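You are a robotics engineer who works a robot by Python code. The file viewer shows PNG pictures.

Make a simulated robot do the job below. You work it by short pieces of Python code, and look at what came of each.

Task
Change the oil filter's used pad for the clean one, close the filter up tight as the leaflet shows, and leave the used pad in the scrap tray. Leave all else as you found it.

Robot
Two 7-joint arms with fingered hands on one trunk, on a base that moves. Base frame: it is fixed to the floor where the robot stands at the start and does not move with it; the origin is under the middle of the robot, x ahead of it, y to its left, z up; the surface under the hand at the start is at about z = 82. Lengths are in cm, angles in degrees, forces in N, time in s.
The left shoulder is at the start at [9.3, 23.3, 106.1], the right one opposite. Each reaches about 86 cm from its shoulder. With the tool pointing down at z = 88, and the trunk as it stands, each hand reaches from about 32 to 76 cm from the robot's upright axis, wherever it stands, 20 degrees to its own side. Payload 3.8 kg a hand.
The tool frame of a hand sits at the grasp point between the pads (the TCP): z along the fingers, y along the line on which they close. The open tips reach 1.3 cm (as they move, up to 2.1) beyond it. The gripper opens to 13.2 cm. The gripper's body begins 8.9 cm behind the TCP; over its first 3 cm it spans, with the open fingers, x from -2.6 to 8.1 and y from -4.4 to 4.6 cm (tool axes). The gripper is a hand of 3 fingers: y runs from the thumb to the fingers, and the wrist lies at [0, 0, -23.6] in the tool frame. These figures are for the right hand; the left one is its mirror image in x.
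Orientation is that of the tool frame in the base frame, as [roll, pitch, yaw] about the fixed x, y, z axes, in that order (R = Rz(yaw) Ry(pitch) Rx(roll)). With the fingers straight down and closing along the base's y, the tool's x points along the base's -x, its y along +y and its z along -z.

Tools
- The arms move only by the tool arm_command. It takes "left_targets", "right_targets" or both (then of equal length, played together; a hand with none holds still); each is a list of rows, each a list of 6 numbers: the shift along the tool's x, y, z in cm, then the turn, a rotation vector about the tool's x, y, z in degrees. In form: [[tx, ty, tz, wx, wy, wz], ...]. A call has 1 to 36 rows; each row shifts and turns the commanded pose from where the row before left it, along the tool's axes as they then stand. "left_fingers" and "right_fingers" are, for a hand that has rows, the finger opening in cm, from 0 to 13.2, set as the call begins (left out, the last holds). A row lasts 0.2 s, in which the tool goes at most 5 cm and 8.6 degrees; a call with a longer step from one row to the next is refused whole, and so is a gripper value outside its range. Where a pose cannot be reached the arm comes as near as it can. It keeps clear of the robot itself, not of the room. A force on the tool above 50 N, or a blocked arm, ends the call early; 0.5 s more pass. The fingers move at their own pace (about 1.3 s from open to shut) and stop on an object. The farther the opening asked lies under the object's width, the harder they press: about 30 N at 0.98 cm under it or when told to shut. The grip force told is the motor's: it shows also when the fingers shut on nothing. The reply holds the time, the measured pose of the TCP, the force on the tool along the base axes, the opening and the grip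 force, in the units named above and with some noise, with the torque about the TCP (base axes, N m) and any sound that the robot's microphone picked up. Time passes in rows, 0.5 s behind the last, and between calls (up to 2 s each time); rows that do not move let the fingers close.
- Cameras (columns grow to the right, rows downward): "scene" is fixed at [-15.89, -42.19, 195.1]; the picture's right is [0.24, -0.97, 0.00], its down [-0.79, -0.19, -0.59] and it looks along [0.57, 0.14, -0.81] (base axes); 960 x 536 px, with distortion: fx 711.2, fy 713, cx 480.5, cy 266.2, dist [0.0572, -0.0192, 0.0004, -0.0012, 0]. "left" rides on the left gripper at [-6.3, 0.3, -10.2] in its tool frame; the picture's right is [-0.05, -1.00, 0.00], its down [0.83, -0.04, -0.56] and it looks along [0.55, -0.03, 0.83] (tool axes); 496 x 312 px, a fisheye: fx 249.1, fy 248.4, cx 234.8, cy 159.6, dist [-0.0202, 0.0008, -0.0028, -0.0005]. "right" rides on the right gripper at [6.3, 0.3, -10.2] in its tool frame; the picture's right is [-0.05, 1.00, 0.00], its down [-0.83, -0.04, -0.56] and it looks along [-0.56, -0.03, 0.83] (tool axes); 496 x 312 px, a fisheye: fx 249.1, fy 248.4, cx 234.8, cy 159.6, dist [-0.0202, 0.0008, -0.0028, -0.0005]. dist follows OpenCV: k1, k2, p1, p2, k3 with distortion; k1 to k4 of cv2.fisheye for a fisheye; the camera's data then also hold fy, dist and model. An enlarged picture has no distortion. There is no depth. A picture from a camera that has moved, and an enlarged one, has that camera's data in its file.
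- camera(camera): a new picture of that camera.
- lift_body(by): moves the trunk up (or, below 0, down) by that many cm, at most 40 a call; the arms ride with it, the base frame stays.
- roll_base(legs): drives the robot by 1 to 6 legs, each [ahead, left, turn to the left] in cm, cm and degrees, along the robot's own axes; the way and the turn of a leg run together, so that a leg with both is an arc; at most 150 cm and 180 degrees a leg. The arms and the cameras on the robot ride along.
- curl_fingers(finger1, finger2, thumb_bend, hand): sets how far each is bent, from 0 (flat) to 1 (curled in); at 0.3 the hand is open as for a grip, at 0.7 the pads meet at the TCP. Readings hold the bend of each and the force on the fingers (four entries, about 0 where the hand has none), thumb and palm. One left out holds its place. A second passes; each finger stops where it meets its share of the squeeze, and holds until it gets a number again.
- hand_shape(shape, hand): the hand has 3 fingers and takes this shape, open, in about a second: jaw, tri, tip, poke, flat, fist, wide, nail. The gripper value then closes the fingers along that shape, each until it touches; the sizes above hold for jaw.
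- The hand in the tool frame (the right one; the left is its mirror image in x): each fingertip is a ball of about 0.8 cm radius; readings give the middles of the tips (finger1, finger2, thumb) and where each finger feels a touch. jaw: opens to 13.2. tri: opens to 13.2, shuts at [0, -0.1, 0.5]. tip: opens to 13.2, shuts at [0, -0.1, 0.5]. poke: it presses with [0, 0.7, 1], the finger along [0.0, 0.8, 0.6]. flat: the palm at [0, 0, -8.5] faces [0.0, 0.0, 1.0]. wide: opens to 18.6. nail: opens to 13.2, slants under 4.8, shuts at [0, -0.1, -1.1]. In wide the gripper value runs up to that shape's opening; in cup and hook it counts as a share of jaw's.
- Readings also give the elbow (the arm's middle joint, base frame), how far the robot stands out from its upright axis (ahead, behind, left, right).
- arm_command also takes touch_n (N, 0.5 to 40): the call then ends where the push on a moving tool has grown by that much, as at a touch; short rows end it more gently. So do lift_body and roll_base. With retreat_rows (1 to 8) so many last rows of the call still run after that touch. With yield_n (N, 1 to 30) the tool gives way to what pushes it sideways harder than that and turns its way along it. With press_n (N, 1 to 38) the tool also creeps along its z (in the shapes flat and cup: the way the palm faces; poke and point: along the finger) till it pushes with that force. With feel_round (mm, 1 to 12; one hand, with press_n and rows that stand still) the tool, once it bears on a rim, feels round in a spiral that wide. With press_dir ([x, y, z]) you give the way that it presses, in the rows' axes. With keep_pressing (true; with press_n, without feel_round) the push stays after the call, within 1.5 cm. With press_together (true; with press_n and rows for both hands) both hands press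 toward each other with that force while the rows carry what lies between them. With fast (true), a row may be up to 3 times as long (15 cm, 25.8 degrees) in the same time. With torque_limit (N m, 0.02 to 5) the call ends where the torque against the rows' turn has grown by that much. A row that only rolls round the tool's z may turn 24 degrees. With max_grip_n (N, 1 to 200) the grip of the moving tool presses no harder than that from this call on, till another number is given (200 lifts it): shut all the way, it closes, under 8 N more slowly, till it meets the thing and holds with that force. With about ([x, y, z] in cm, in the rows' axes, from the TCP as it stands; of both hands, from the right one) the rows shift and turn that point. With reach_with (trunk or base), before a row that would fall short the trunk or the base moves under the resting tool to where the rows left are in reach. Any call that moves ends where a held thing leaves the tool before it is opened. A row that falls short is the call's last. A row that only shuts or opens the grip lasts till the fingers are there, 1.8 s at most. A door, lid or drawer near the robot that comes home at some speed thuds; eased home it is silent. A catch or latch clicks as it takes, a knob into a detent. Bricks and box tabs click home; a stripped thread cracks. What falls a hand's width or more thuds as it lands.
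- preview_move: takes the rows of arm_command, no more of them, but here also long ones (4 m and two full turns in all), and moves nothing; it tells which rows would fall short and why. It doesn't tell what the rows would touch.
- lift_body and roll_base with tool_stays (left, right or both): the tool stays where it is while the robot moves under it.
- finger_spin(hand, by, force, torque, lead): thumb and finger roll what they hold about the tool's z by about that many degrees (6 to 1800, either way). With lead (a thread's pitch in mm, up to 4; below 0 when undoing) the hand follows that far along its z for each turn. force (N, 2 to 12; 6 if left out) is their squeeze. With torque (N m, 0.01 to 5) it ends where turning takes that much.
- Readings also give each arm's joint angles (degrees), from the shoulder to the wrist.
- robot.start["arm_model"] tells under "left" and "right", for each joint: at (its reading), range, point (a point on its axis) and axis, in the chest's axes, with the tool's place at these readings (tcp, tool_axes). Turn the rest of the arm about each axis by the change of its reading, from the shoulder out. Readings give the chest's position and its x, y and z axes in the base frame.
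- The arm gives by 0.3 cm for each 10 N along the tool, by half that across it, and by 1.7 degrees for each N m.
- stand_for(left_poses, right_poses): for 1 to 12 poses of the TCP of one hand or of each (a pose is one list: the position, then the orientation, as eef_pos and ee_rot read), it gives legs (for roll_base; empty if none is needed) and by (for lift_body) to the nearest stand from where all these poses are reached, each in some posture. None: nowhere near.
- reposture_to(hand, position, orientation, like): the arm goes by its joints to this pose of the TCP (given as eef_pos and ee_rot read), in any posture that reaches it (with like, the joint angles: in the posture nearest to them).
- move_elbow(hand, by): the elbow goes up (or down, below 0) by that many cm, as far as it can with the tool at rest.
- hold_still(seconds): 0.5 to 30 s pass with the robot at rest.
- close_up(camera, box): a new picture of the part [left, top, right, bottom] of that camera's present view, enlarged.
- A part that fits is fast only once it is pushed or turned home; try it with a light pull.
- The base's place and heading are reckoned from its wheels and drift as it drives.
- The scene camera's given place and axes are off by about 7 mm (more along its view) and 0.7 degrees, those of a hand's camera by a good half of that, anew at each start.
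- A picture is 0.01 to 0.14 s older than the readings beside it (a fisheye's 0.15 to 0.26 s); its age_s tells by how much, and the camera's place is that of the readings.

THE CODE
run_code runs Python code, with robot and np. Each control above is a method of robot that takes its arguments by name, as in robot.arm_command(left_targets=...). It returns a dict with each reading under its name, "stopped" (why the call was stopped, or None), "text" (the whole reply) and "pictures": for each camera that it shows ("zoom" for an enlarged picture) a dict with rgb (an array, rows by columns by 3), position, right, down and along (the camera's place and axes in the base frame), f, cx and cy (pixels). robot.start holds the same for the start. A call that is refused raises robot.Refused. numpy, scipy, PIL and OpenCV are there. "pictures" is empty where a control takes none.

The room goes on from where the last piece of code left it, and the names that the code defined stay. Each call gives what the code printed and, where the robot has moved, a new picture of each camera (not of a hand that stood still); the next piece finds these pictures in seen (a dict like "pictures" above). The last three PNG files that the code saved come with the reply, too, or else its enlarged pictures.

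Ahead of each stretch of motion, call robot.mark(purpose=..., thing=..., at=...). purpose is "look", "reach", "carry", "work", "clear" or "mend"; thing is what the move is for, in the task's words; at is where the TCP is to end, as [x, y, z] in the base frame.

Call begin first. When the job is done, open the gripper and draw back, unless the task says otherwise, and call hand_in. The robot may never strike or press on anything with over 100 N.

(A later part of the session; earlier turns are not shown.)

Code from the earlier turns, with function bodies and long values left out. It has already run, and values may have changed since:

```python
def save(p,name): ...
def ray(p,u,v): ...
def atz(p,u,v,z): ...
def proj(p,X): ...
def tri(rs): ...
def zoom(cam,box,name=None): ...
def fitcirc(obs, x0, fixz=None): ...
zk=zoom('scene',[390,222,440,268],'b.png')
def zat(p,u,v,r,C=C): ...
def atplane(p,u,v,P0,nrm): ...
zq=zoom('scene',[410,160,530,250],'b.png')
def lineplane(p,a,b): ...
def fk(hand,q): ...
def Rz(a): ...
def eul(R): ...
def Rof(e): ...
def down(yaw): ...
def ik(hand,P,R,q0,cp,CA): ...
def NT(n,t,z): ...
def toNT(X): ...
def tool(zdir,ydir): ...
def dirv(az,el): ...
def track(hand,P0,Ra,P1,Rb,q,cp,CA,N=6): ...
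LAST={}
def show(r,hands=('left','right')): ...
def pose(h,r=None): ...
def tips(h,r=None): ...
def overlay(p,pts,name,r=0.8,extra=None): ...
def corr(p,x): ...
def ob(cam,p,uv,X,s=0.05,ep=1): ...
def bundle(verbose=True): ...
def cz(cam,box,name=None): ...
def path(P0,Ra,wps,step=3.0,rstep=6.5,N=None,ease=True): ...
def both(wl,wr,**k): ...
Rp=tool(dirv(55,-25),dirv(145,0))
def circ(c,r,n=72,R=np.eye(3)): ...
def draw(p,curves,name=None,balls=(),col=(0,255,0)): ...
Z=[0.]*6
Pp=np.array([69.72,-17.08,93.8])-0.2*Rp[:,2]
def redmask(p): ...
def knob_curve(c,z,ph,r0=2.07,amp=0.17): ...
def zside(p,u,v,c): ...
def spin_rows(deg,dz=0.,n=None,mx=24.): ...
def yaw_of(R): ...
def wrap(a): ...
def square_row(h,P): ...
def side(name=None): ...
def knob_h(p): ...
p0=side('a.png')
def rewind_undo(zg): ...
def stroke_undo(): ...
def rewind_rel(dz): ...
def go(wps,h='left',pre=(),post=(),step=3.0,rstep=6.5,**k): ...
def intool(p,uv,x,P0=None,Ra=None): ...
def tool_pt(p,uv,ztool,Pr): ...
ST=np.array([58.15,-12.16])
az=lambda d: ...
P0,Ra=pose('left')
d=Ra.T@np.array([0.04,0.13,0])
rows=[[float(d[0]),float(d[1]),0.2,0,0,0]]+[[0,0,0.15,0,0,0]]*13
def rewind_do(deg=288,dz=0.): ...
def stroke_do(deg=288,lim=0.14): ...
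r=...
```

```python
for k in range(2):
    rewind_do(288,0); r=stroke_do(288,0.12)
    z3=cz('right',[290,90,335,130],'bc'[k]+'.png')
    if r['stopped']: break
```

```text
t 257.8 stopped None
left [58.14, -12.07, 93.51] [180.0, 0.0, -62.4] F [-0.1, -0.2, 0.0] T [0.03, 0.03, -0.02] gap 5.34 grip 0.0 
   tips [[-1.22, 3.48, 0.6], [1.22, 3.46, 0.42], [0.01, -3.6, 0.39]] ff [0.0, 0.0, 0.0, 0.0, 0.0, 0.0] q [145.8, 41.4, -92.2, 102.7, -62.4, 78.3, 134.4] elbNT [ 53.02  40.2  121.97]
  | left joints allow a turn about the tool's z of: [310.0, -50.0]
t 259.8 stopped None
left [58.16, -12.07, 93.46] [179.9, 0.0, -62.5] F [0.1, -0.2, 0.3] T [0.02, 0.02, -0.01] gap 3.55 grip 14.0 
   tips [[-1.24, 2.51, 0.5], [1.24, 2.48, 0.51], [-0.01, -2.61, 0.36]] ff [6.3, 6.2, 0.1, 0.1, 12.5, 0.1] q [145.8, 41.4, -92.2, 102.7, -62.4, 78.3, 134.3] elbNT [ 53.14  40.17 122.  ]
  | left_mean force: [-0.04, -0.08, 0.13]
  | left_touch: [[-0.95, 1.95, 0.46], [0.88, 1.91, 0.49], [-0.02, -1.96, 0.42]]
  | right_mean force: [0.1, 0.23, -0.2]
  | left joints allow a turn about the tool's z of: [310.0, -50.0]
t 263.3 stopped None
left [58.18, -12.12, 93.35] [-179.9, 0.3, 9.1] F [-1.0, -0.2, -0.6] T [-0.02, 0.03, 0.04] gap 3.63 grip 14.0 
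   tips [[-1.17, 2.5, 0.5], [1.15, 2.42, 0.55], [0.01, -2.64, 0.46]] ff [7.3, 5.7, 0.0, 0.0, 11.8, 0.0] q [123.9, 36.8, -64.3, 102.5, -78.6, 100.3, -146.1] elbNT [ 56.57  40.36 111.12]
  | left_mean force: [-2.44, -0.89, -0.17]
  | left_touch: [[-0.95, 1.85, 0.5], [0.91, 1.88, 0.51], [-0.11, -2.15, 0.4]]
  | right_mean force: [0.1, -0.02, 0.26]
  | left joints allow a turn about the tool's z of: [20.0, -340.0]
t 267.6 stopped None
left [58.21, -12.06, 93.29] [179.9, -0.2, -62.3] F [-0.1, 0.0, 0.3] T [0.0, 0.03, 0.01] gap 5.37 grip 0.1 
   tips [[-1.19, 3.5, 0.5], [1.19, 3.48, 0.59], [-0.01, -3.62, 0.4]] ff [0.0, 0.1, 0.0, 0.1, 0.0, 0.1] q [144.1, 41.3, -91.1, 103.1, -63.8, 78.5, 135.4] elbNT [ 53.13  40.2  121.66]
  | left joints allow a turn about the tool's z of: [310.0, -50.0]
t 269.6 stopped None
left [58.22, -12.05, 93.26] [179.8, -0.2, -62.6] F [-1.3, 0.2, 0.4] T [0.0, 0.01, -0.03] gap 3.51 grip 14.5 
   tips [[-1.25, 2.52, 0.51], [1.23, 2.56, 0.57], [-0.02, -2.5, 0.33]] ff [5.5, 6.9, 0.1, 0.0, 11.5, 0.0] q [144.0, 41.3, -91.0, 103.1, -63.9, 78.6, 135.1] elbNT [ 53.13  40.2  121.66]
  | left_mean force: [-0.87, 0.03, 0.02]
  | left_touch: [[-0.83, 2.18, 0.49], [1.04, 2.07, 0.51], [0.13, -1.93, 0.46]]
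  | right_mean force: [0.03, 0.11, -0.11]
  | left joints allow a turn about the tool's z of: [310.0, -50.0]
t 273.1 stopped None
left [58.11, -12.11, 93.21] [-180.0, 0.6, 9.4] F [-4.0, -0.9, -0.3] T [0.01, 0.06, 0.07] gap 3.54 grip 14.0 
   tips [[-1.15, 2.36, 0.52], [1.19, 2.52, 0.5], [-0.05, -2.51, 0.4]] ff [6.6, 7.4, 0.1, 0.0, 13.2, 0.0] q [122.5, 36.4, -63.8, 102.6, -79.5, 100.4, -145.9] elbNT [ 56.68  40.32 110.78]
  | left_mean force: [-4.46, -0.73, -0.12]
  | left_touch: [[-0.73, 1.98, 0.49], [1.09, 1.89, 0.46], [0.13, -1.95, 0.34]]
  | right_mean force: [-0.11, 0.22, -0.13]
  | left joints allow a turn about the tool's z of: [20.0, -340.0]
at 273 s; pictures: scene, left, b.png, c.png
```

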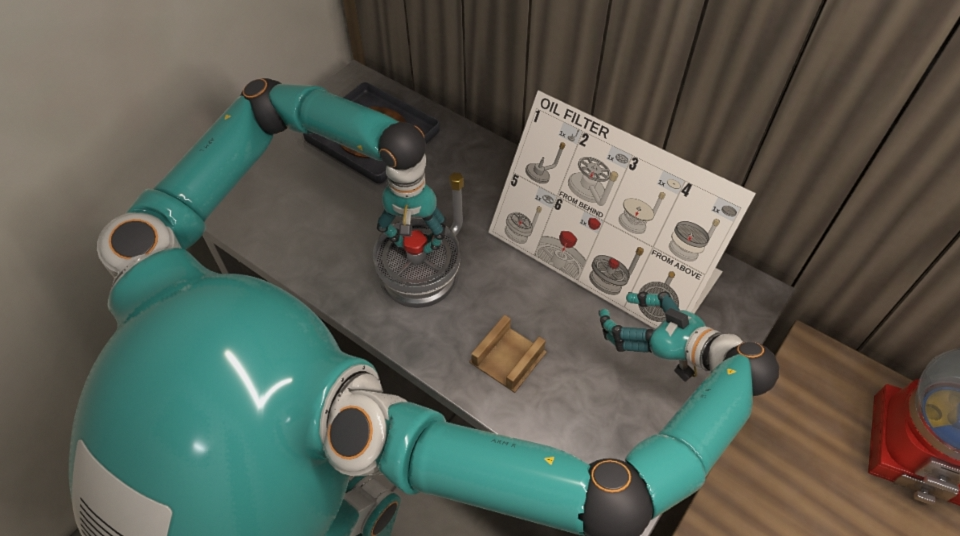

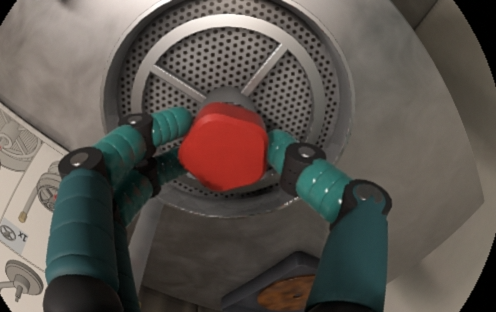

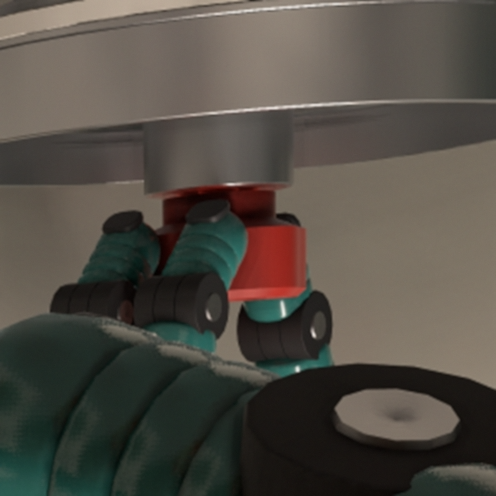

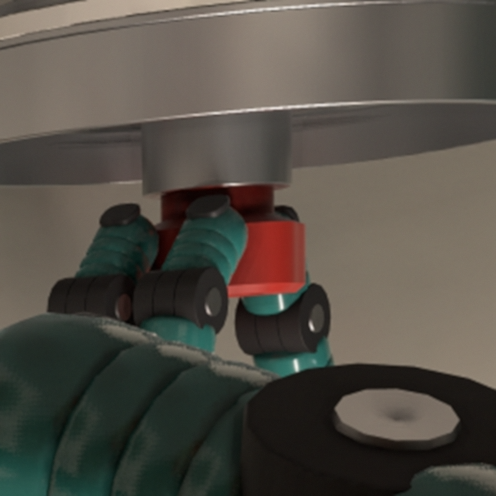

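```python
pn=side('a.png'); save(p0,'b.png'); print(knob_h(pn),knob_h(p0))
def edge_rows(p,cols):
    a=np.asarray(p['rgb']).astype(float); red=np.clip((a[...,0]-a[...,1]*1.1)/ (a[...,0]+1),0,1)
    out=[]
    for c in cols:
        v=red[270:400,c-1:c+2].mean(1); i=np.where(v>0.3)[0]
        out.append((270+i.min(),270+i.max()) if len(i) else None)
    return out
print(edge_rows(pn,[225,235,245,255,262]),edge_rows(p0,[225,235,245,255,262]),proj(pn,[[*ST,93],[*ST,94]]))
zn=cz('scene',[390,222,440,268],'c.png')
zq2=cz('scene',[410,160,530,250]); print('nut then/now'); 
a0=np.asarray(zq['rgb']).astype(float); a1=np.asarray(zq2['rgb']).astype(float)
for a in (a0,a1):
    m=(a[...,0]>1.6*a[...,2])&(a[...,1]>1.3*a[...,2]); m[:, :330]=0; m[:,470:]=0; m[220:]=0
    ys,xs=np.nonzero(m); print(xs.mean(),ys.mean(),len(xs))
```

```text
[(np.float64(91.58), np.float64(94.27)), (np.float64(94.02), np.float64(94.27)), (np.float64(91.52), np.float64(91.55))] [(np.float64(91.55), np.float64(94.53)), (np.float64(91.79), np.float64(94.53)), (np.float64(91.53), np.float64(92.35))]
[(np.int64(286), np.int64(361)), (np.int64(285), np.int64(360)), (np.int64(286), np.int64(359)), (np.int64(308), np.int64(358)), (np.int64(309), np.int64(357))] [(np.int64(287), np.int64(369)), (np.int64(286), np.int64(368)), (np.int64(295), np.int64(368)), (np.int64(317), np.int64(367)), (np.int64(317), np.int64(365))] [[216.6  326.42]
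 [216.82 353.99]]
nut then/now
398.01896114300973 126.84911203097877 7489
398.41459834534294 126.97424606351748 7494
at 273 s; pictures: a.png, b.png, c.png
```

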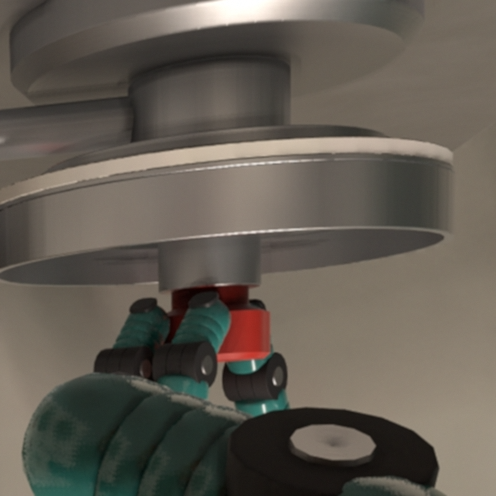

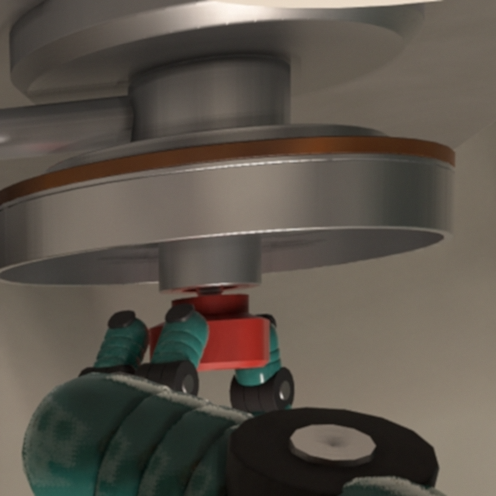

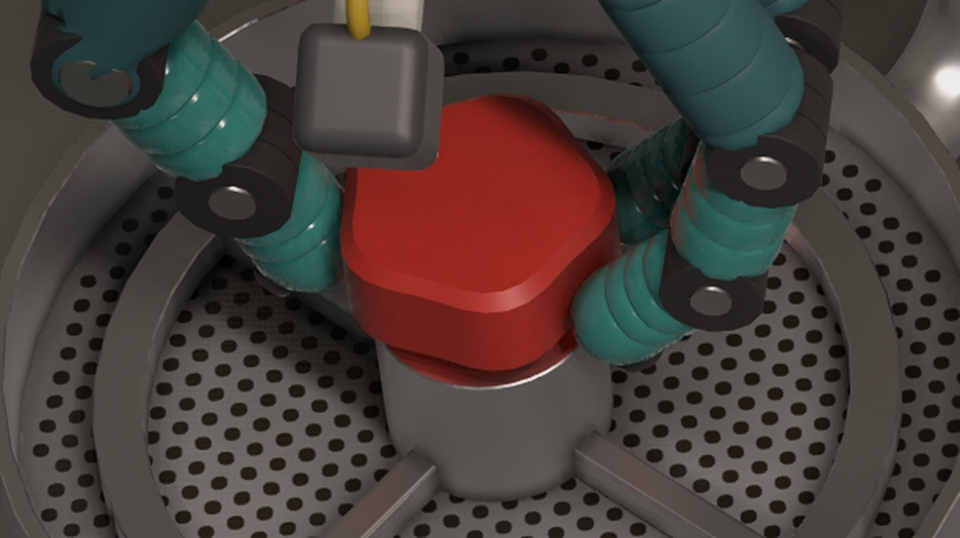

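```python
b=path(*pose('right'),[(Pp-8*Rp[:,2]*[1,1,0.5],Rp),(Pp,Rp)],step=2.8)
a=[Z,Z]+spin_rows(-144); a=a+[Z]*(len(b)-len(a))
t=robot.preview_move(left_targets=a,right_targets=b)['text']; print(len(b),t)
if t.startswith('every'):
    robot.mark(purpose='reach',thing='pipe and red knob of the oil filter',at=list(Pp))
    r=robot.arm_command(left_targets=a,right_targets=b,left_fingers=5.2,right_fingers=4.5); show(r)
    print(Pp)
```

```text
16 every row is in reach
left fingertips at the last pose, as now bent (base frame): [[60.4, -10.4, 92.7], [58.3, -9.3, 92.7], [57.1, -14.4, 92.9]]
right fingertips at the last pose, as now bent (base frame): [[67.1, -15.5, 92.5], [67.8, -14.8, 94.7], [72.5, -18.8, 93.7]]
t 277.2 stopped None
left [58.23, -12.11, 93.14] [-179.8, -0.1, 153.6] F [-0.1, 0.5, 0.4] T [0.03, 0.0, 0.02] gap 5.15 grip 0.0 
   tips [[-1.28, 3.44, 0.49], [1.18, 3.38, 0.49], [0.01, -3.46, 0.38]] ff [0.0, 0.1, 0.0, 0.0, 0.0, 0.0] q [130.0, 39.3, -73.6, 102.7, -74.1, 92.2, -3.8] elbNT [ 55.7   40.87 114.92]
right [69.78, -17.27, 93.73] [179.7, 65.0, -125.3] F [-0.1, -0.6, -0.6] T [-0.02, 0.03, -0.02] gap 4.45 grip 0.0 
   tips [[1.26, 3.15, 0.5], [-1.19, 3.0, 0.5], [0.03, -3.12, 0.42]] ff [0.0, 0.0, 0.0, 0.1, 0.0, 0.1] q [-43.0, 142.6, 60.8, 102.8, 17.1, 23.7, -10.1] elbNT [ 47.45 -29.29 116.55]
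  | left joints allow a turn about the tool's z of: [170.0, -200.0]
  | right joints allow a turn about the tool's z of: [200.0, -190.0]
[ 69.62 -17.23  93.88]
at 277 s; pictures: scene, right, left
```

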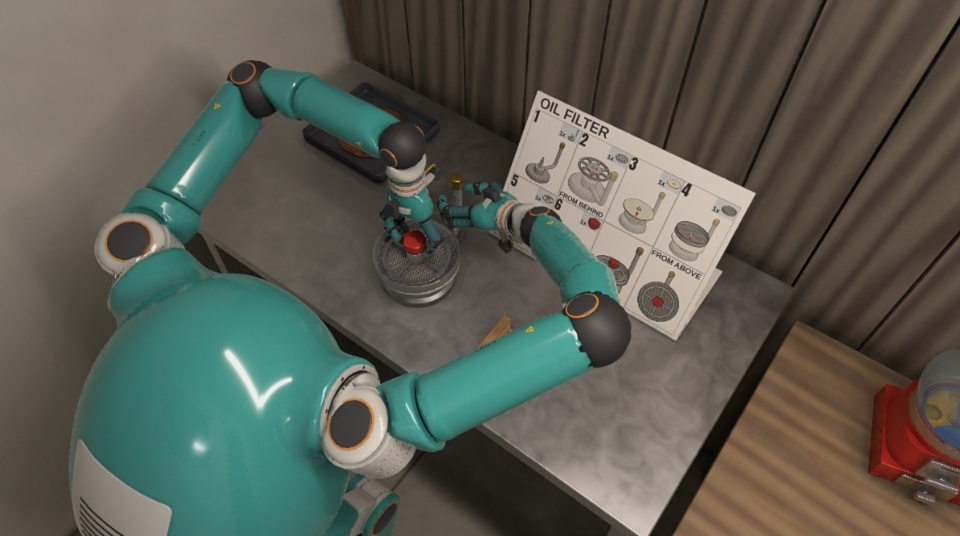

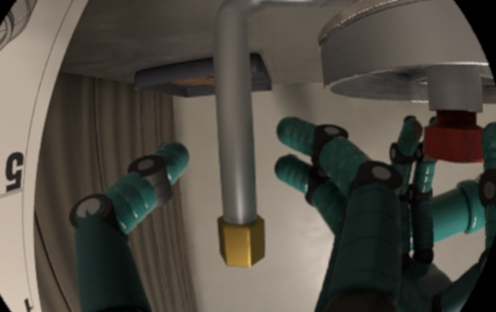

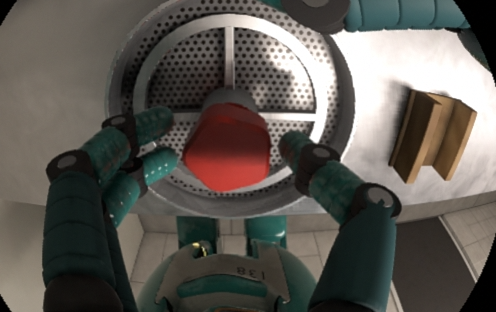

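```python
r=robot.arm_command(left_targets=[[0,0,-0.1,0,0,0]]+[Z]*5,right_targets=[Z]*6,left_fingers=0,right_fingers=0,max_grip_n=28); show(r)
robot.mark(purpose='work',thing='red knob',at=[58.2,-12.1,93.2])
r=robot.arm_command(left_targets=[[0,0,0,0,0,4.]]*17+[Z,Z],torque_limit=0.25); show(r)
z1=cz('left',[150,70,300,210],'a.png'); zn=cz('scene',[390,222,440,268],'b.png'); z3=cz('right',[380,50,496,180],'c.png')
```

```text
t 278.8 stopped None
left [58.26, -12.22, 93.42] [-179.7, -0.1, 153.6] F [0.9, -3.4, 0.4] T [-0.02, 0.0, 0.0] gap 3.09 grip 27.6 
   tips [[-1.21, 1.79, 0.28], [1.14, 2.07, 0.45], [-0.01, -2.36, 0.23]] ff [9.4, 12.9, 0.0, 0.0, 25.1, 0.0] q [130.1, 39.2, -73.5, 102.5, -74.0, 92.2, -3.8] elbNT [ 55.7   40.87 114.92]
right [69.76, -17.32, 93.72] [179.7, 64.9, -125.2] F [0.5, 2.4, -0.8] T [-0.01, 0.02, 0.04] gap 1.14 grip 28.5 
   tips [[1.16, 1.79, 0.53], [-1.22, 1.48, 0.59], [0.0, -1.28, 0.44]] ff [2.7, 2.2, 0.0, 0.0, 3.8, 0.1] q [-42.9, 142.5, 60.8, 102.9, 17.1, 23.6, -10.1] elbNT [ 47.45 -29.29 116.55]
  | left_mean force: [0.29, -1.61, 0.27]
  | left_touch: [[-1.02, 1.69, 0.38], [1.05, 1.93, 0.51], [0.0, -2.05, 0.3]]
  | right_mean force: [-0.29, 0.31, -0.01]
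  | right_touch: [[1.11, 1.2, 0.63], [-0.99, 1.07, 0.22], [0.15, -0.55, 0.26]]
  | left joints allow a turn about the tool's z of: [170.0, -200.0]
  | right joints allow a turn about the tool's z of: [200.0, -190.0]
t 282.9 stopped None
left [58.08, -12.52, 93.49] [-179.8, 0.7, 85.6] F [-4.1, -12.6, 1.1] T [-0.01, 0.0, 0.09] gap 2.86 grip 28.2 
   tips [[-1.23, 1.52, 0.24], [1.14, 2.07, 0.45], [0.03, -2.26, 0.35]] ff [13.1, 13.4, 0.0, 0.0, 27.8, 0.0] q [126.3, 37.7, -68.2, 102.5, -77.1, 96.2, -70.4] elbNT [ 56.48  40.55 112.84]
right [69.81, -17.19, 93.87] [179.4, 64.9, -125.6] F [3.2, 4.2, -0.5] T [-0.01, 0.09, 0.02] gap 1.15 grip 28.0 
   tips [[1.24, 1.54, 0.53], [-1.16, 1.22, 0.51], [0.0, -1.23, 0.22]] ff [15.1, 11.8, 0.0, 0.0, 25.6, 0.0] q [-42.5, 142.8, 60.6, 102.8, 17.0, 23.6, -9.7] elbNT [ 47.48 -29.15 116.4 ]
  | left_mean force: [-2.68, -11.27, 1.12]
  | left_touch: [[-1.02, 1.51, 0.51], [1.12, 1.91, 0.54], [0.0, -2.04, 0.28]]
  | right_mean force: [2.76, 4.22, 0.27]
  | right_touch: [[1.26, 1.09, 0.54], [-0.99, 0.84, 0.18], [0.11, -0.64, 0.16]]
  | left joints allow a turn about the tool's z of: [100.0, -270.0]
at 283 s; pictures: scene, right, left, a.png, b.png, c.png
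```

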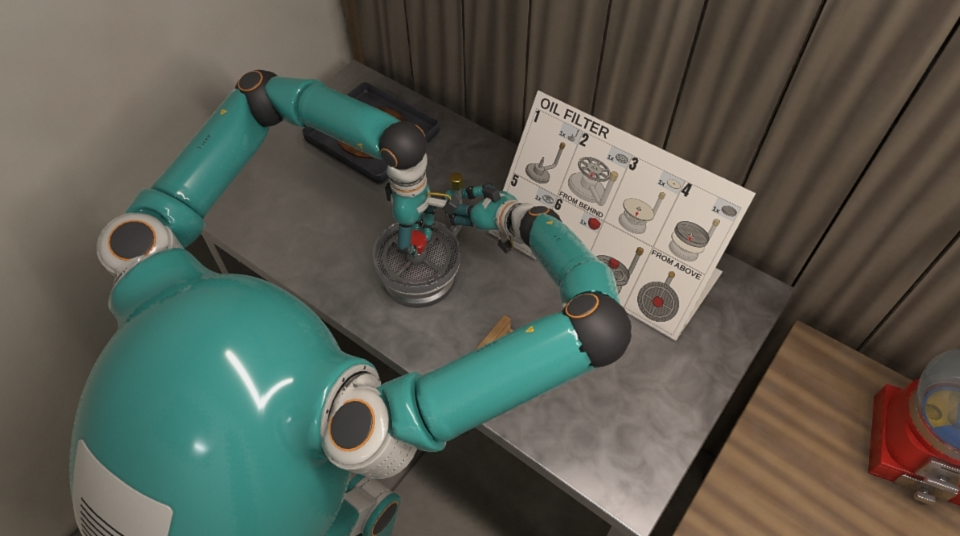

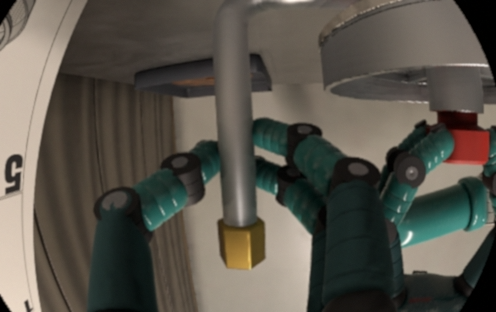

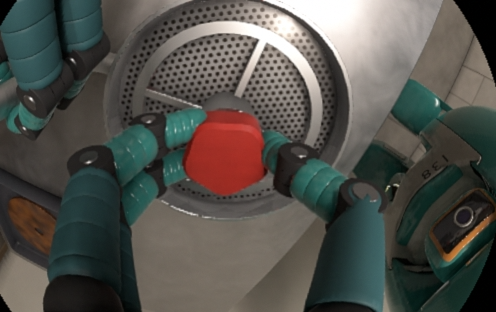

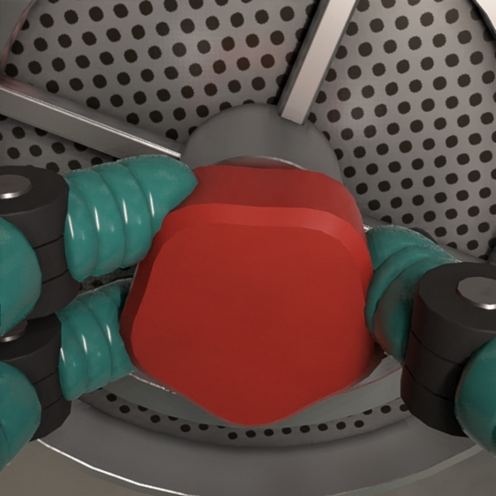

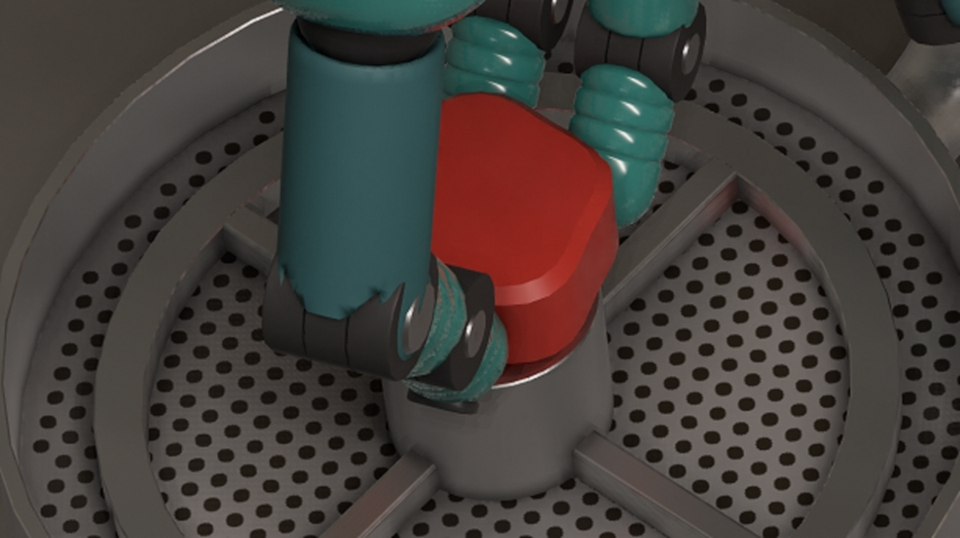

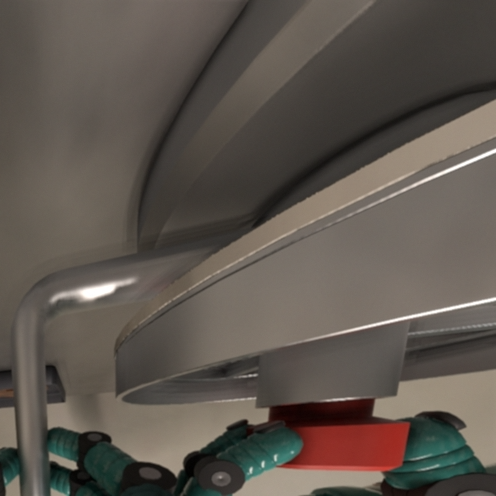

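```python
def phase(p,z=93.65,c=None):
    """pentagon's vertex azimuth from the red top in a hand-camera picture"""
    return None
robot.mark(purpose='mend',thing='red knob',at=[58.17,-12.15,93.3])
yw=wrap(yaw_of(pose('left')[1]))
r=robot.arm_command(left_targets=[Z,Z]+spin_rows(yw+2.5),left_fingers=5.2); show(r)
z1=cz('left',[150,70,300,210],'a.png'); zn=cz('scene',[390,222,440,268],'b.png'); z3=cz('right',[380,50,496,180],'c.png')
```

```text
t 286.4 stopped None
left [58.32, -12.02, 93.29] [-179.9, -0.3, 177.7] F [0.0, 0.5, 1.2] T [0.0, 0.03, 0.04] gap 5.17 grip 0.0 
   tips [[-1.23, 3.43, 0.57], [1.21, 3.41, 0.5], [0.03, -3.49, 0.32]] ff [0.1, 0.0, 0.0, 0.0, 0.0, 0.0] q [131.3, 39.8, -75.1, 102.7, -73.1, 91.0, 20.0] elbNT [ 55.62  41.31 115.46]
right [69.82, -17.18, 93.87] [179.3, 64.8, -125.5] F [2.6, 1.9, -0.6] T [-0.01, 0.09, 0.01] gap 1.14 grip 28.1 
   tips [[1.24, 1.54, 0.53], [-1.16, 1.22, 0.51], [0.0, -1.23, 0.22]] ff [14.9, 11.3, 0.0, 0.1, 25.4, 0.1] q [-42.6, 142.8, 60.6, 102.8, 17.0, 23.6, -9.8] elbNT [ 47.48 -29.15 116.4 ]
  | right_touch: [[1.18, 1.12, 0.47], [-0.95, 0.9, 0.18], [0.12, -0.7, 0.22]]
  | left joints allow a turn about the tool's z of: [190.0, -170.0]
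at 286 s; pictures: scene, left, a.png, b.png, c.png
```

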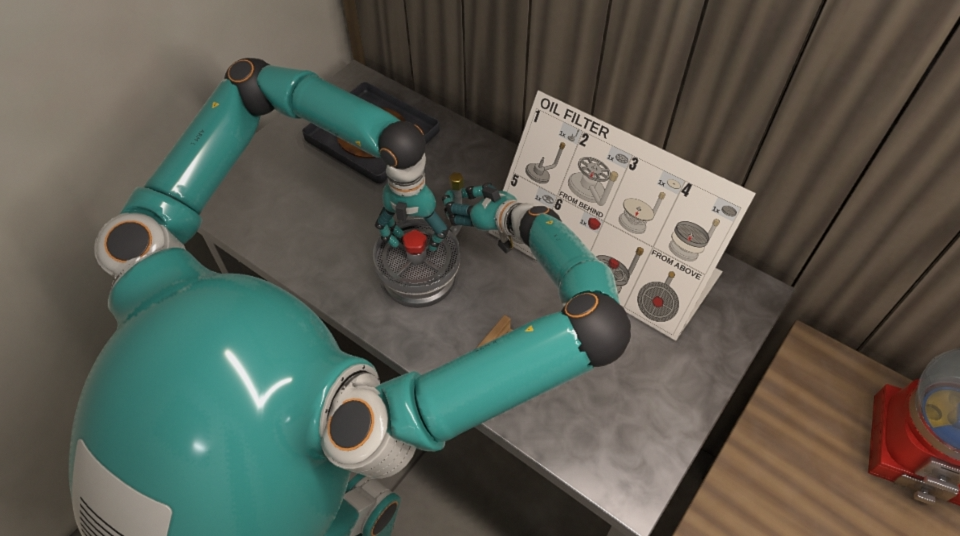

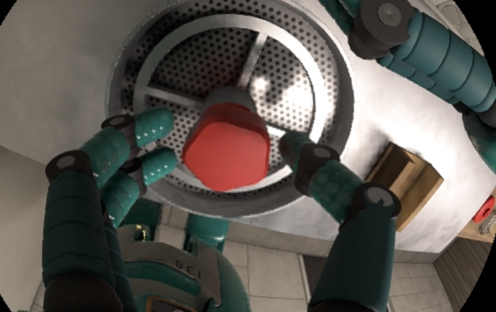

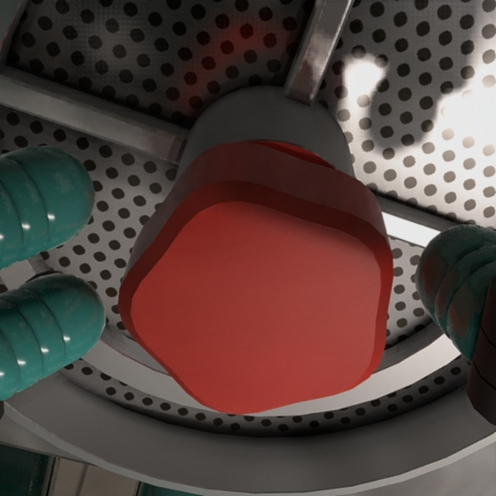

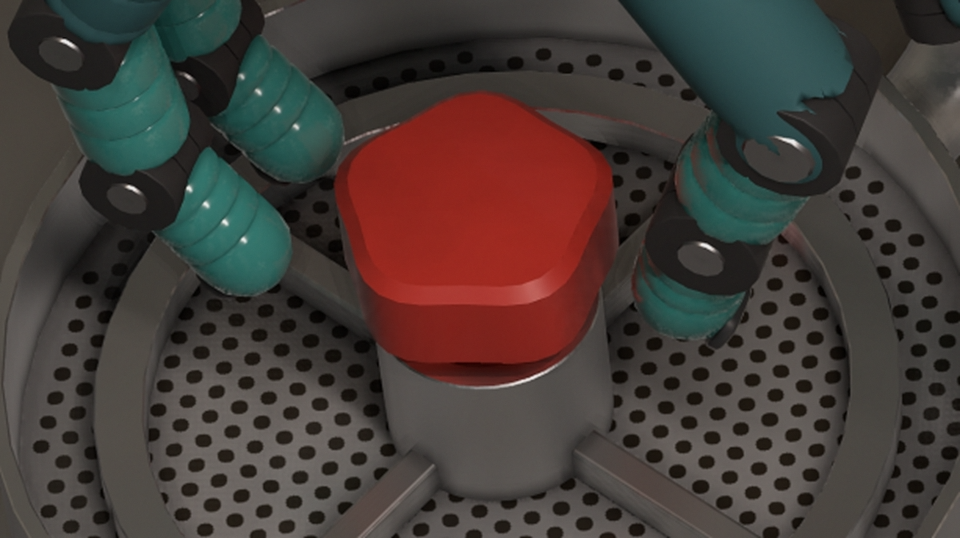

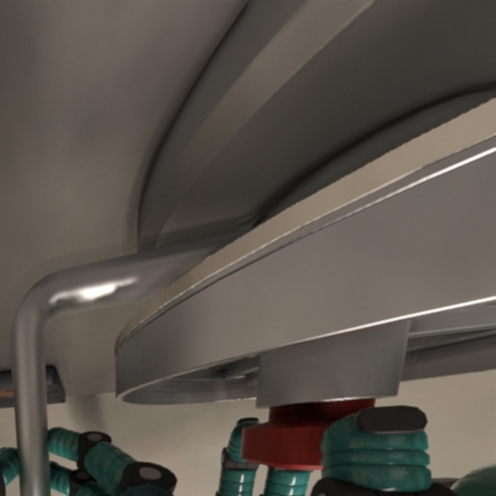

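```python
P0,Ra=pose('left'); d=Ra.T@np.array([58.17-P0[0],-12.14-P0[1],0])
robot.mark(purpose='work',thing='red knob',at=[58.17,-12.14,93.3])
r=robot.arm_command(left_targets=[[*map(float,d),0,0,0]]+[Z]*5,left_fingers=0,max_grip_n=20); show(r)
def redcorr(p):
    m0=redmask(zk); m1=redmask(p); return int((m0[60:310]^m1[60:310]).sum())
for k in range(3):
    r=robot.arm_command(left_targets=[[0,0,0,0,0,2.]]*4+[Z,Z],torque_limit=0.3); show(r)
    zn=cz('scene',[390,222,440,268],'abc'[k]+'.png')
    if r['stopped'] or abs(LAST['left_torque'][2])>0.3 or np.hypot(*LAST['left_force'][:2])>10: break
```

```text
t 287.8 stopped None
left [58.12, -12.18, 93.23] [-179.9, -0.2, 177.4] F [1.1, -1.8, -0.8] T [0.04, 0.01, 0.03] gap 3.4 grip 19.8 
   tips [[-1.22, 2.47, 0.47], [1.22, 2.44, 0.48], [0.04, -2.56, 0.38]] ff [8.7, 8.8, 0.0, 0.1, 19.4, 0.0] q [131.3, 39.4, -75.1, 102.7, -73.2, 90.9, 20.0] elbNT [ 55.71  41.01 115.61]
right [69.81, -17.17, 93.87] [179.2, 64.8, -125.5] F [2.0, 3.9, 1.0] T [-0.08, 0.11, 0.0] gap 1.14 grip 27.8 
   tips [[1.24, 1.54, 0.53], [-1.16, 1.22, 0.51], [0.0, -1.23, 0.22]] ff [15.8, 11.5, 0.1, 0.0, 25.3, 0.0] q [-42.6, 142.7, 60.6, 102.8, 17.0, 23.6, -9.8] elbNT [ 47.48 -29.15 116.4 ]
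  | left_mean force: [0.59, -0.54, 0.11]
  | left_touch: [[-0.75, 2.08, 0.52], [1.15, 1.97, 0.43], [0.1, -2.02, 0.35]]
  | right_mean force: [1.84, 2.85, 0.05]
  | right_touch: [[1.18, 1.1, 0.5], [-0.94, 0.9, 0.1], [0.09, -0.56, 0.22]]
  | left joints allow a turn about the tool's z of: [190.0, -170.0]
t 289.1 stopped None
left [58.11, -12.19, 93.24] [-179.7, -0.2, 169.4] F [2.1, -2.2, 1.5] T [0.04, -0.01, 0.14] gap 3.34 grip 20.2 
   tips [[-1.22, 2.47, 0.47], [1.22, 2.44, 0.48], [0.04, -2.56, 0.38]] ff [8.6, 9.3, 0.0, 0.1, 20.7, 0.0] q [130.6, 39.2, -74.2, 102.8, -73.7, 91.6, 12.3] elbNT [ 55.65  40.68 115.17]
right [69.81, -17.17, 93.87] [179.2, 64.8, -125.5] F [0.9, 3.4, 1.1] T [-0.04, 0.13, 0.0] gap 1.14 grip 28.7 
   tips [[1.24, 1.54, 0.53], [-1.16, 1.22, 0.51], [0.0, -1.23, 0.22]] ff [15.7, 11.2, 0.0, 0.1, 25.1, 0.0] q [-42.6, 142.7, 60.6, 102.8, 17.0, 23.7, -9.8] elbNT [ 47.48 -29.15 116.4 ]
  | left_mean force: [1.77, -2.01, 0.25]
  | left_touch: [[-0.9, 2.03, 0.44], [0.99, 2.09, 0.37], [0.12, -2.02, 0.36]]
  | right_mean force: [1.95, 3.01, 0.05]
  | right_touch: [[1.23, 1.12, 0.49], [-0.96, 0.9, 0.08], [0.13, -0.6, 0.2]]
  | left joints allow a turn about the tool's z of: [180.0, -180.0]
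t 290.4 stopped None
left [58.11, -12.18, 93.24] [-180.0, -0.4, 161.7] F [-0.2, -4.0, -1.0] T [0.03, -0.03, 0.09] gap 3.34 grip 20.1 
   tips [[-1.22, 2.47, 0.47], [1.22, 2.44, 0.48], [0.04, -2.56, 0.38]] ff [8.0, 9.3, 0.1, 0.0, 21.2, 0.0] q [130.1, 38.9, -73.5, 102.5, -74.0, 92.5, 4.6] elbNT [ 55.58  40.45 114.59]
right [69.81, -17.18, 93.87] [179.2, 64.8, -125.5] F [2.1, 3.9, 0.1] T [-0.06, 0.1, 0.0] gap 1.14 grip 28.3 
   tips [[1.24, 1.54, 0.53], [-1.16, 1.22, 0.51], [0.0, -1.23, 0.22]] ff [15.8, 11.5, 0.0, 0.0, 25.2, 0.0] q [-42.6, 142.8, 60.6, 102.8, 17.0, 23.6, -9.8] elbNT [ 47.48 -29.15 116.4 ]
  | left_mean force: [-0.03, -3.33, -0.19]
  | left_touch: [[-0.79, 1.9, 0.55], [1.0, 2.0, 0.55], [0.05, -1.96, 0.4]]
  | right_mean force: [1.79, 3.66, 0.34]
  | right_touch: [[1.25, 1.14, 0.48], [-0.94, 0.92, 0.09], [0.05, -0.64, 0.2]]
  | left joints allow a turn about the tool's z of: [180.0, -190.0]
t 291.7 stopped None
left [58.1, -12.2, 93.24] [-179.9, -0.3, 153.7] F [-0.8, -0.9, 0.8] T [0.07, 0.0, 0.14] gap 3.36 grip 20.2 
   tips [[-1.22, 2.47, 0.47], [1.22, 2.44, 0.48], [0.04, -2.56, 0.38]] ff [7.9, 10.1, 0.1, 0.0, 20.3, 0.1] q [130.3, 39.0, -73.6, 102.5, -74.0, 92.3, -3.3] elbNT [ 55.74  40.68 114.76]
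right [69.81, -17.17, 93.87] [179.2, 64.8, -125.5] F [2.8, 2.2, -0.2] T [-0.01, 0.11, 0.02] gap 1.14 grip 28.1 
   tips [[1.24, 1.54, 0.53], [-1.16, 1.22, 0.51], [0.0, -1.23, 0.22]] ff [15.7, 11.5, 0.0, 0.1, 25.4, 0.0] q [-42.4, 142.7, 60.5, 102.8, 17.0, 23.6, -9.6] elbNT [ 47.48 -29.15 116.4 ]
  | left_mean force: [-0.9, -1.14, -0.38]
  | left_touch: [[-0.97, 1.82, 0.47], [1.02, 2.01, 0.51], [0.08, -1.94, 0.44]]
  | right_mean force: [2.04, 2.96, 0.09]
  | right_touch: [[1.2, 1.11, 0.51], [-0.98, 0.84, 0.06], [0.11, -0.6, 0.18]]
  | left joints allow a turn about the tool's z of: [170.0, -200.0]
at 292 s; pictures: scene, left, a.png, b.png, c.png
```

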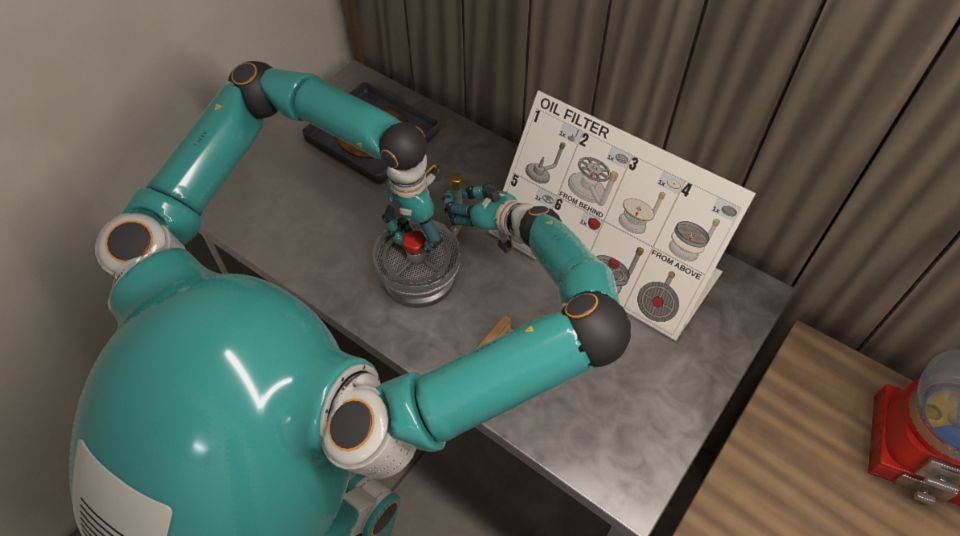

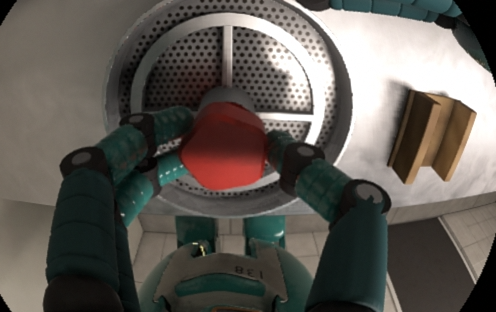

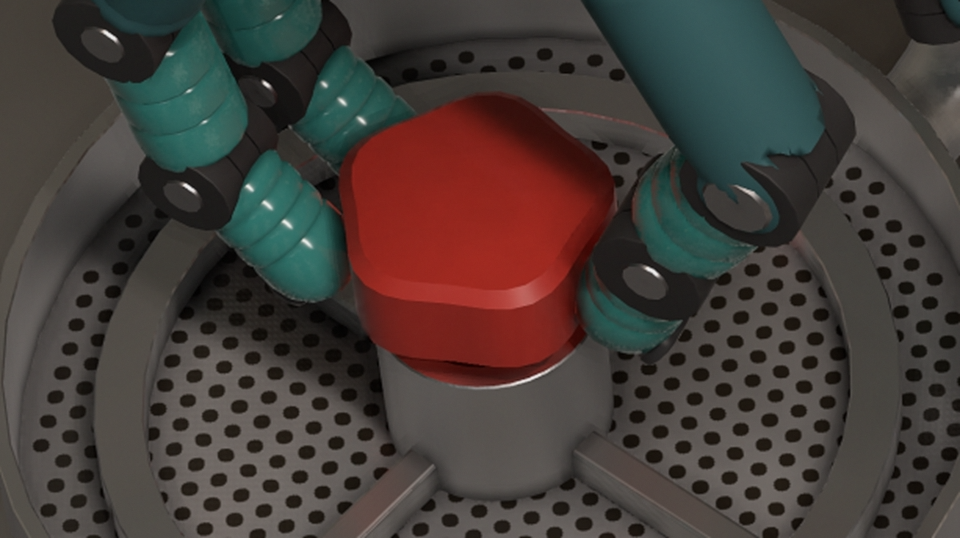

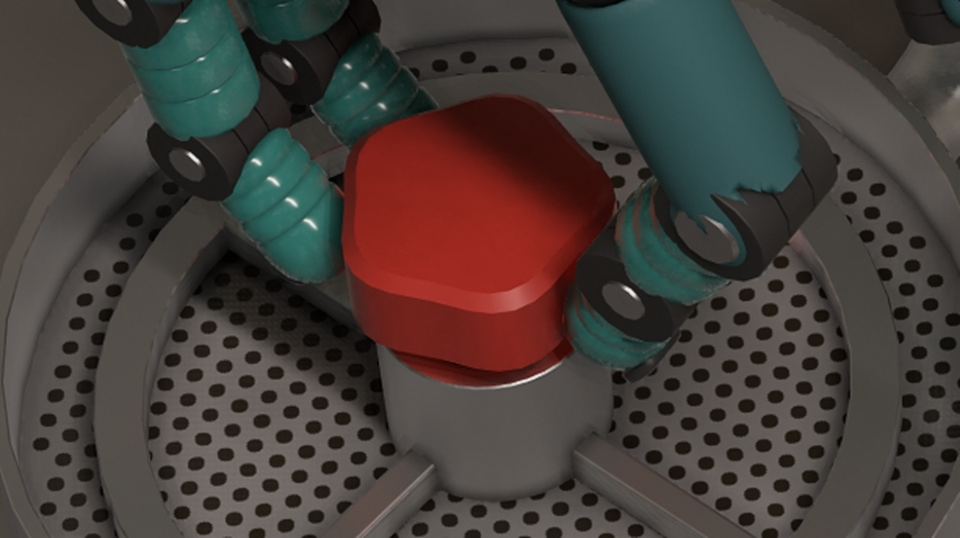

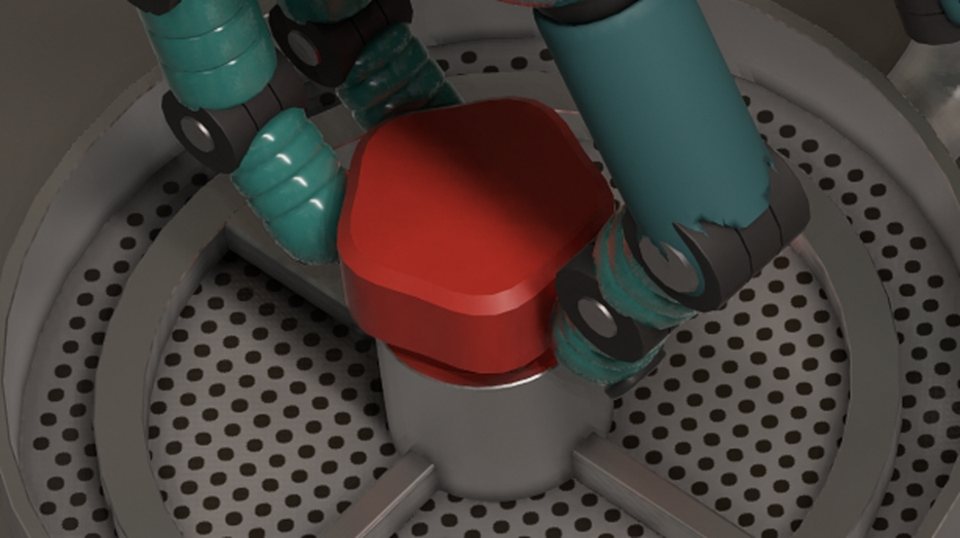

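```python
def tq(n=1):
    return LAST['left_torque'][2]
for k in range(2):
    r=robot.arm_command(left_targets=[[0,0,0.002,0,0,4.]]*8+[Z,Z],torque_limit=0.15); show(r)
    zn=cz('scene',[390,222,440,268],'ab'[k]+'.png'); z1=cz('left',[150,70,300,210],'c.png')
    if r['stopped'] or abs(tq())>0.3 or np.hypot(*LAST['left_force'][:2])>10: break
```

```text
t 294.6 stopped stopped in row 9 (left hand): the torque grew by the amount asked; the commanded pose is now the measured one
left [57.98, -12.26, 93.18] [-179.8, -0.4, 123.4] F [-1.3, 0.3, 0.4] T [0.02, -0.03, 0.16] gap 3.36 grip 19.7 
   tips [[-1.22, 2.47, 0.47], [1.22, 2.44, 0.48], [0.04, -2.56, 0.38]] ff [8.4, 11.0, 0.0, 0.0, 19.9, 0.0] q [128.0, 38.2, -70.6, 102.5, -75.7, 94.9, -32.9] elbNT [ 56.19  40.31 113.51]
right [69.82, -17.16, 93.86] [179.2, 64.8, -125.5] F [0.8, 0.2, 0.6] T [-0.01, 0.12, -0.01] gap 1.14 grip 27.8 
   tips [[1.24, 1.54, 0.53], [-1.16, 1.22, 0.51], [0.0, -1.23, 0.22]] ff [16.1, 10.9, 0.1, 0.0, 25.0, 0.0] q [-42.5, 142.8, 60.5, 102.8, 17.0, 23.6, -9.7] elbNT [ 47.48 -29.15 116.4 ]
  | left_touch: [[-0.88, 1.95, 0.57], [0.97, 2.04, 0.47], [0.04, -2.02, 0.36]]
  | right_touch: [[1.16, 1.06, 0.56], [-1.07, 0.78, 0.03], [0.07, -0.54, 0.18]]
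  | left joints allow a turn about the tool's z of: [140.0, -230.0]
  | stopped in row 9 (left hand): the torque grew by the amount asked; the commanded pose is now the measured one
at 295 s; pictures: scene, left, a.png, c.png
```

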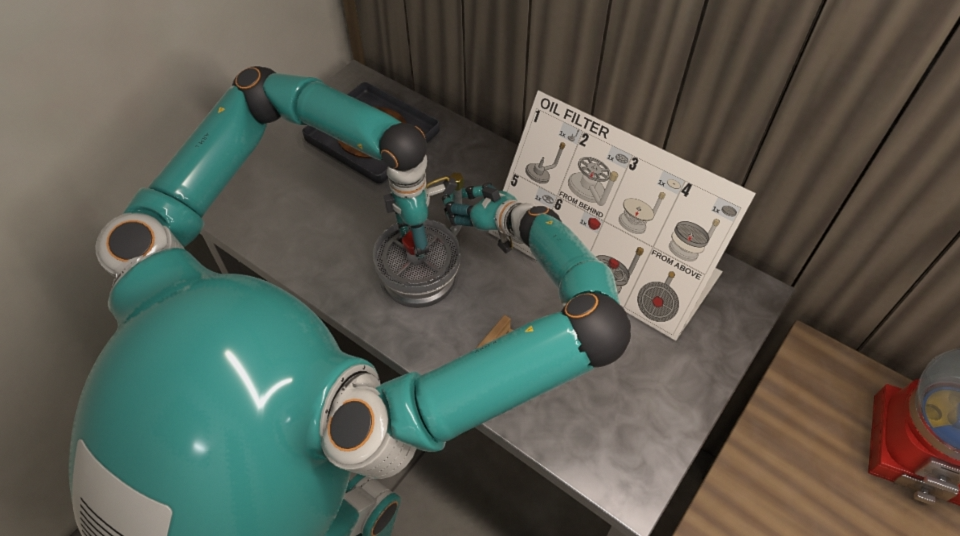

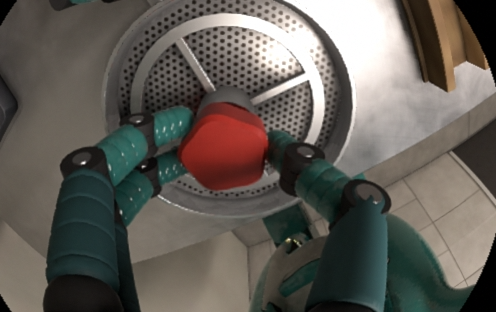

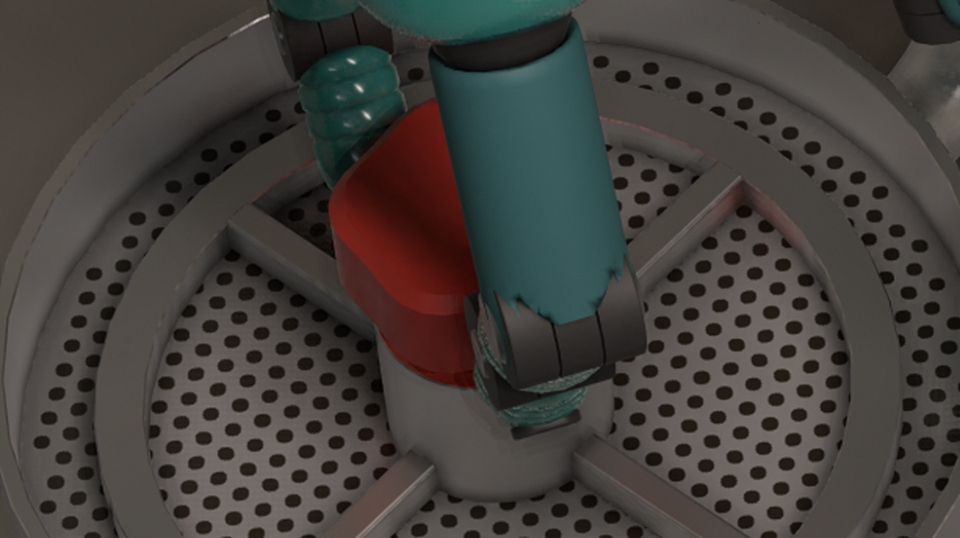

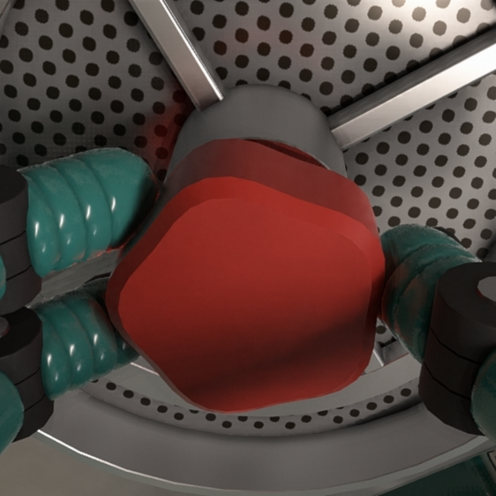

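```python
ya=wrap(yaw_of(pose('left')[1]))
r=robot.arm_command(left_targets=[[0,0,0,0,0,1.2]]*10+[Z,Z],torque_limit=0.18); show(r)
print('turned',ya-wrap(yaw_of(pose('left')[1])))
zn=cz('scene',[390,222,440,268],'a.png'); z1=cz('left',[150,70,300,210],'c.png')
```

```text
t 295.9 stopped stopped in row 3 (left hand): the torque grew by the amount asked; the commanded pose is now the measured one
left [57.97, -12.27, 93.17] [-179.9, -0.1, 121.3] F [-0.7, -0.4, 0.1] T [-0.02, -0.02, 0.2] gap 3.36 grip 20.4 
   tips [[-1.22, 2.47, 0.47], [1.22, 2.44, 0.48], [0.04, -2.56, 0.38]] ff [8.5, 11.4, 0.1, 0.1, 20.3, 0.0] q [127.8, 38.1, -70.4, 102.5, -75.9, 95.1, -34.7] elbNT [ 56.12  40.85 113.52]
right [69.82, -17.16, 93.86] [179.1, 64.6, -125.8] F [0.3, 1.4, 1.1] T [0.01, 0.09, 0.01] gap 1.14 grip 28.3 
   tips [[1.24, 1.54, 0.53], [-1.16, 1.22, 0.51], [0.0, -1.23, 0.22]] ff [16.0, 10.9, 0.0, 0.0, 25.1, 0.0] q [-42.2, 142.9, 60.3, 102.7, 16.9, 23.7, -9.3] elbNT [ 47.49 -28.95 116.25]
  | left_touch: [[-0.94, 1.91, 0.45], [1.05, 1.95, 0.53], [0.11, -2.06, 0.37]]
  | right_touch: [[1.21, 1.12, 0.51], [-0.97, 0.84, 0.16], [0.07, -0.54, 0.18]]
  | left joints allow a turn about the tool's z of: [140.0, -230.0]
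  | stopped in row 3 (left hand): the torque grew by the amount asked; the commanded pose is now the measured one
turned 2.1012217247164955
at 296 s; pictures: scene, a.png, c.png
```

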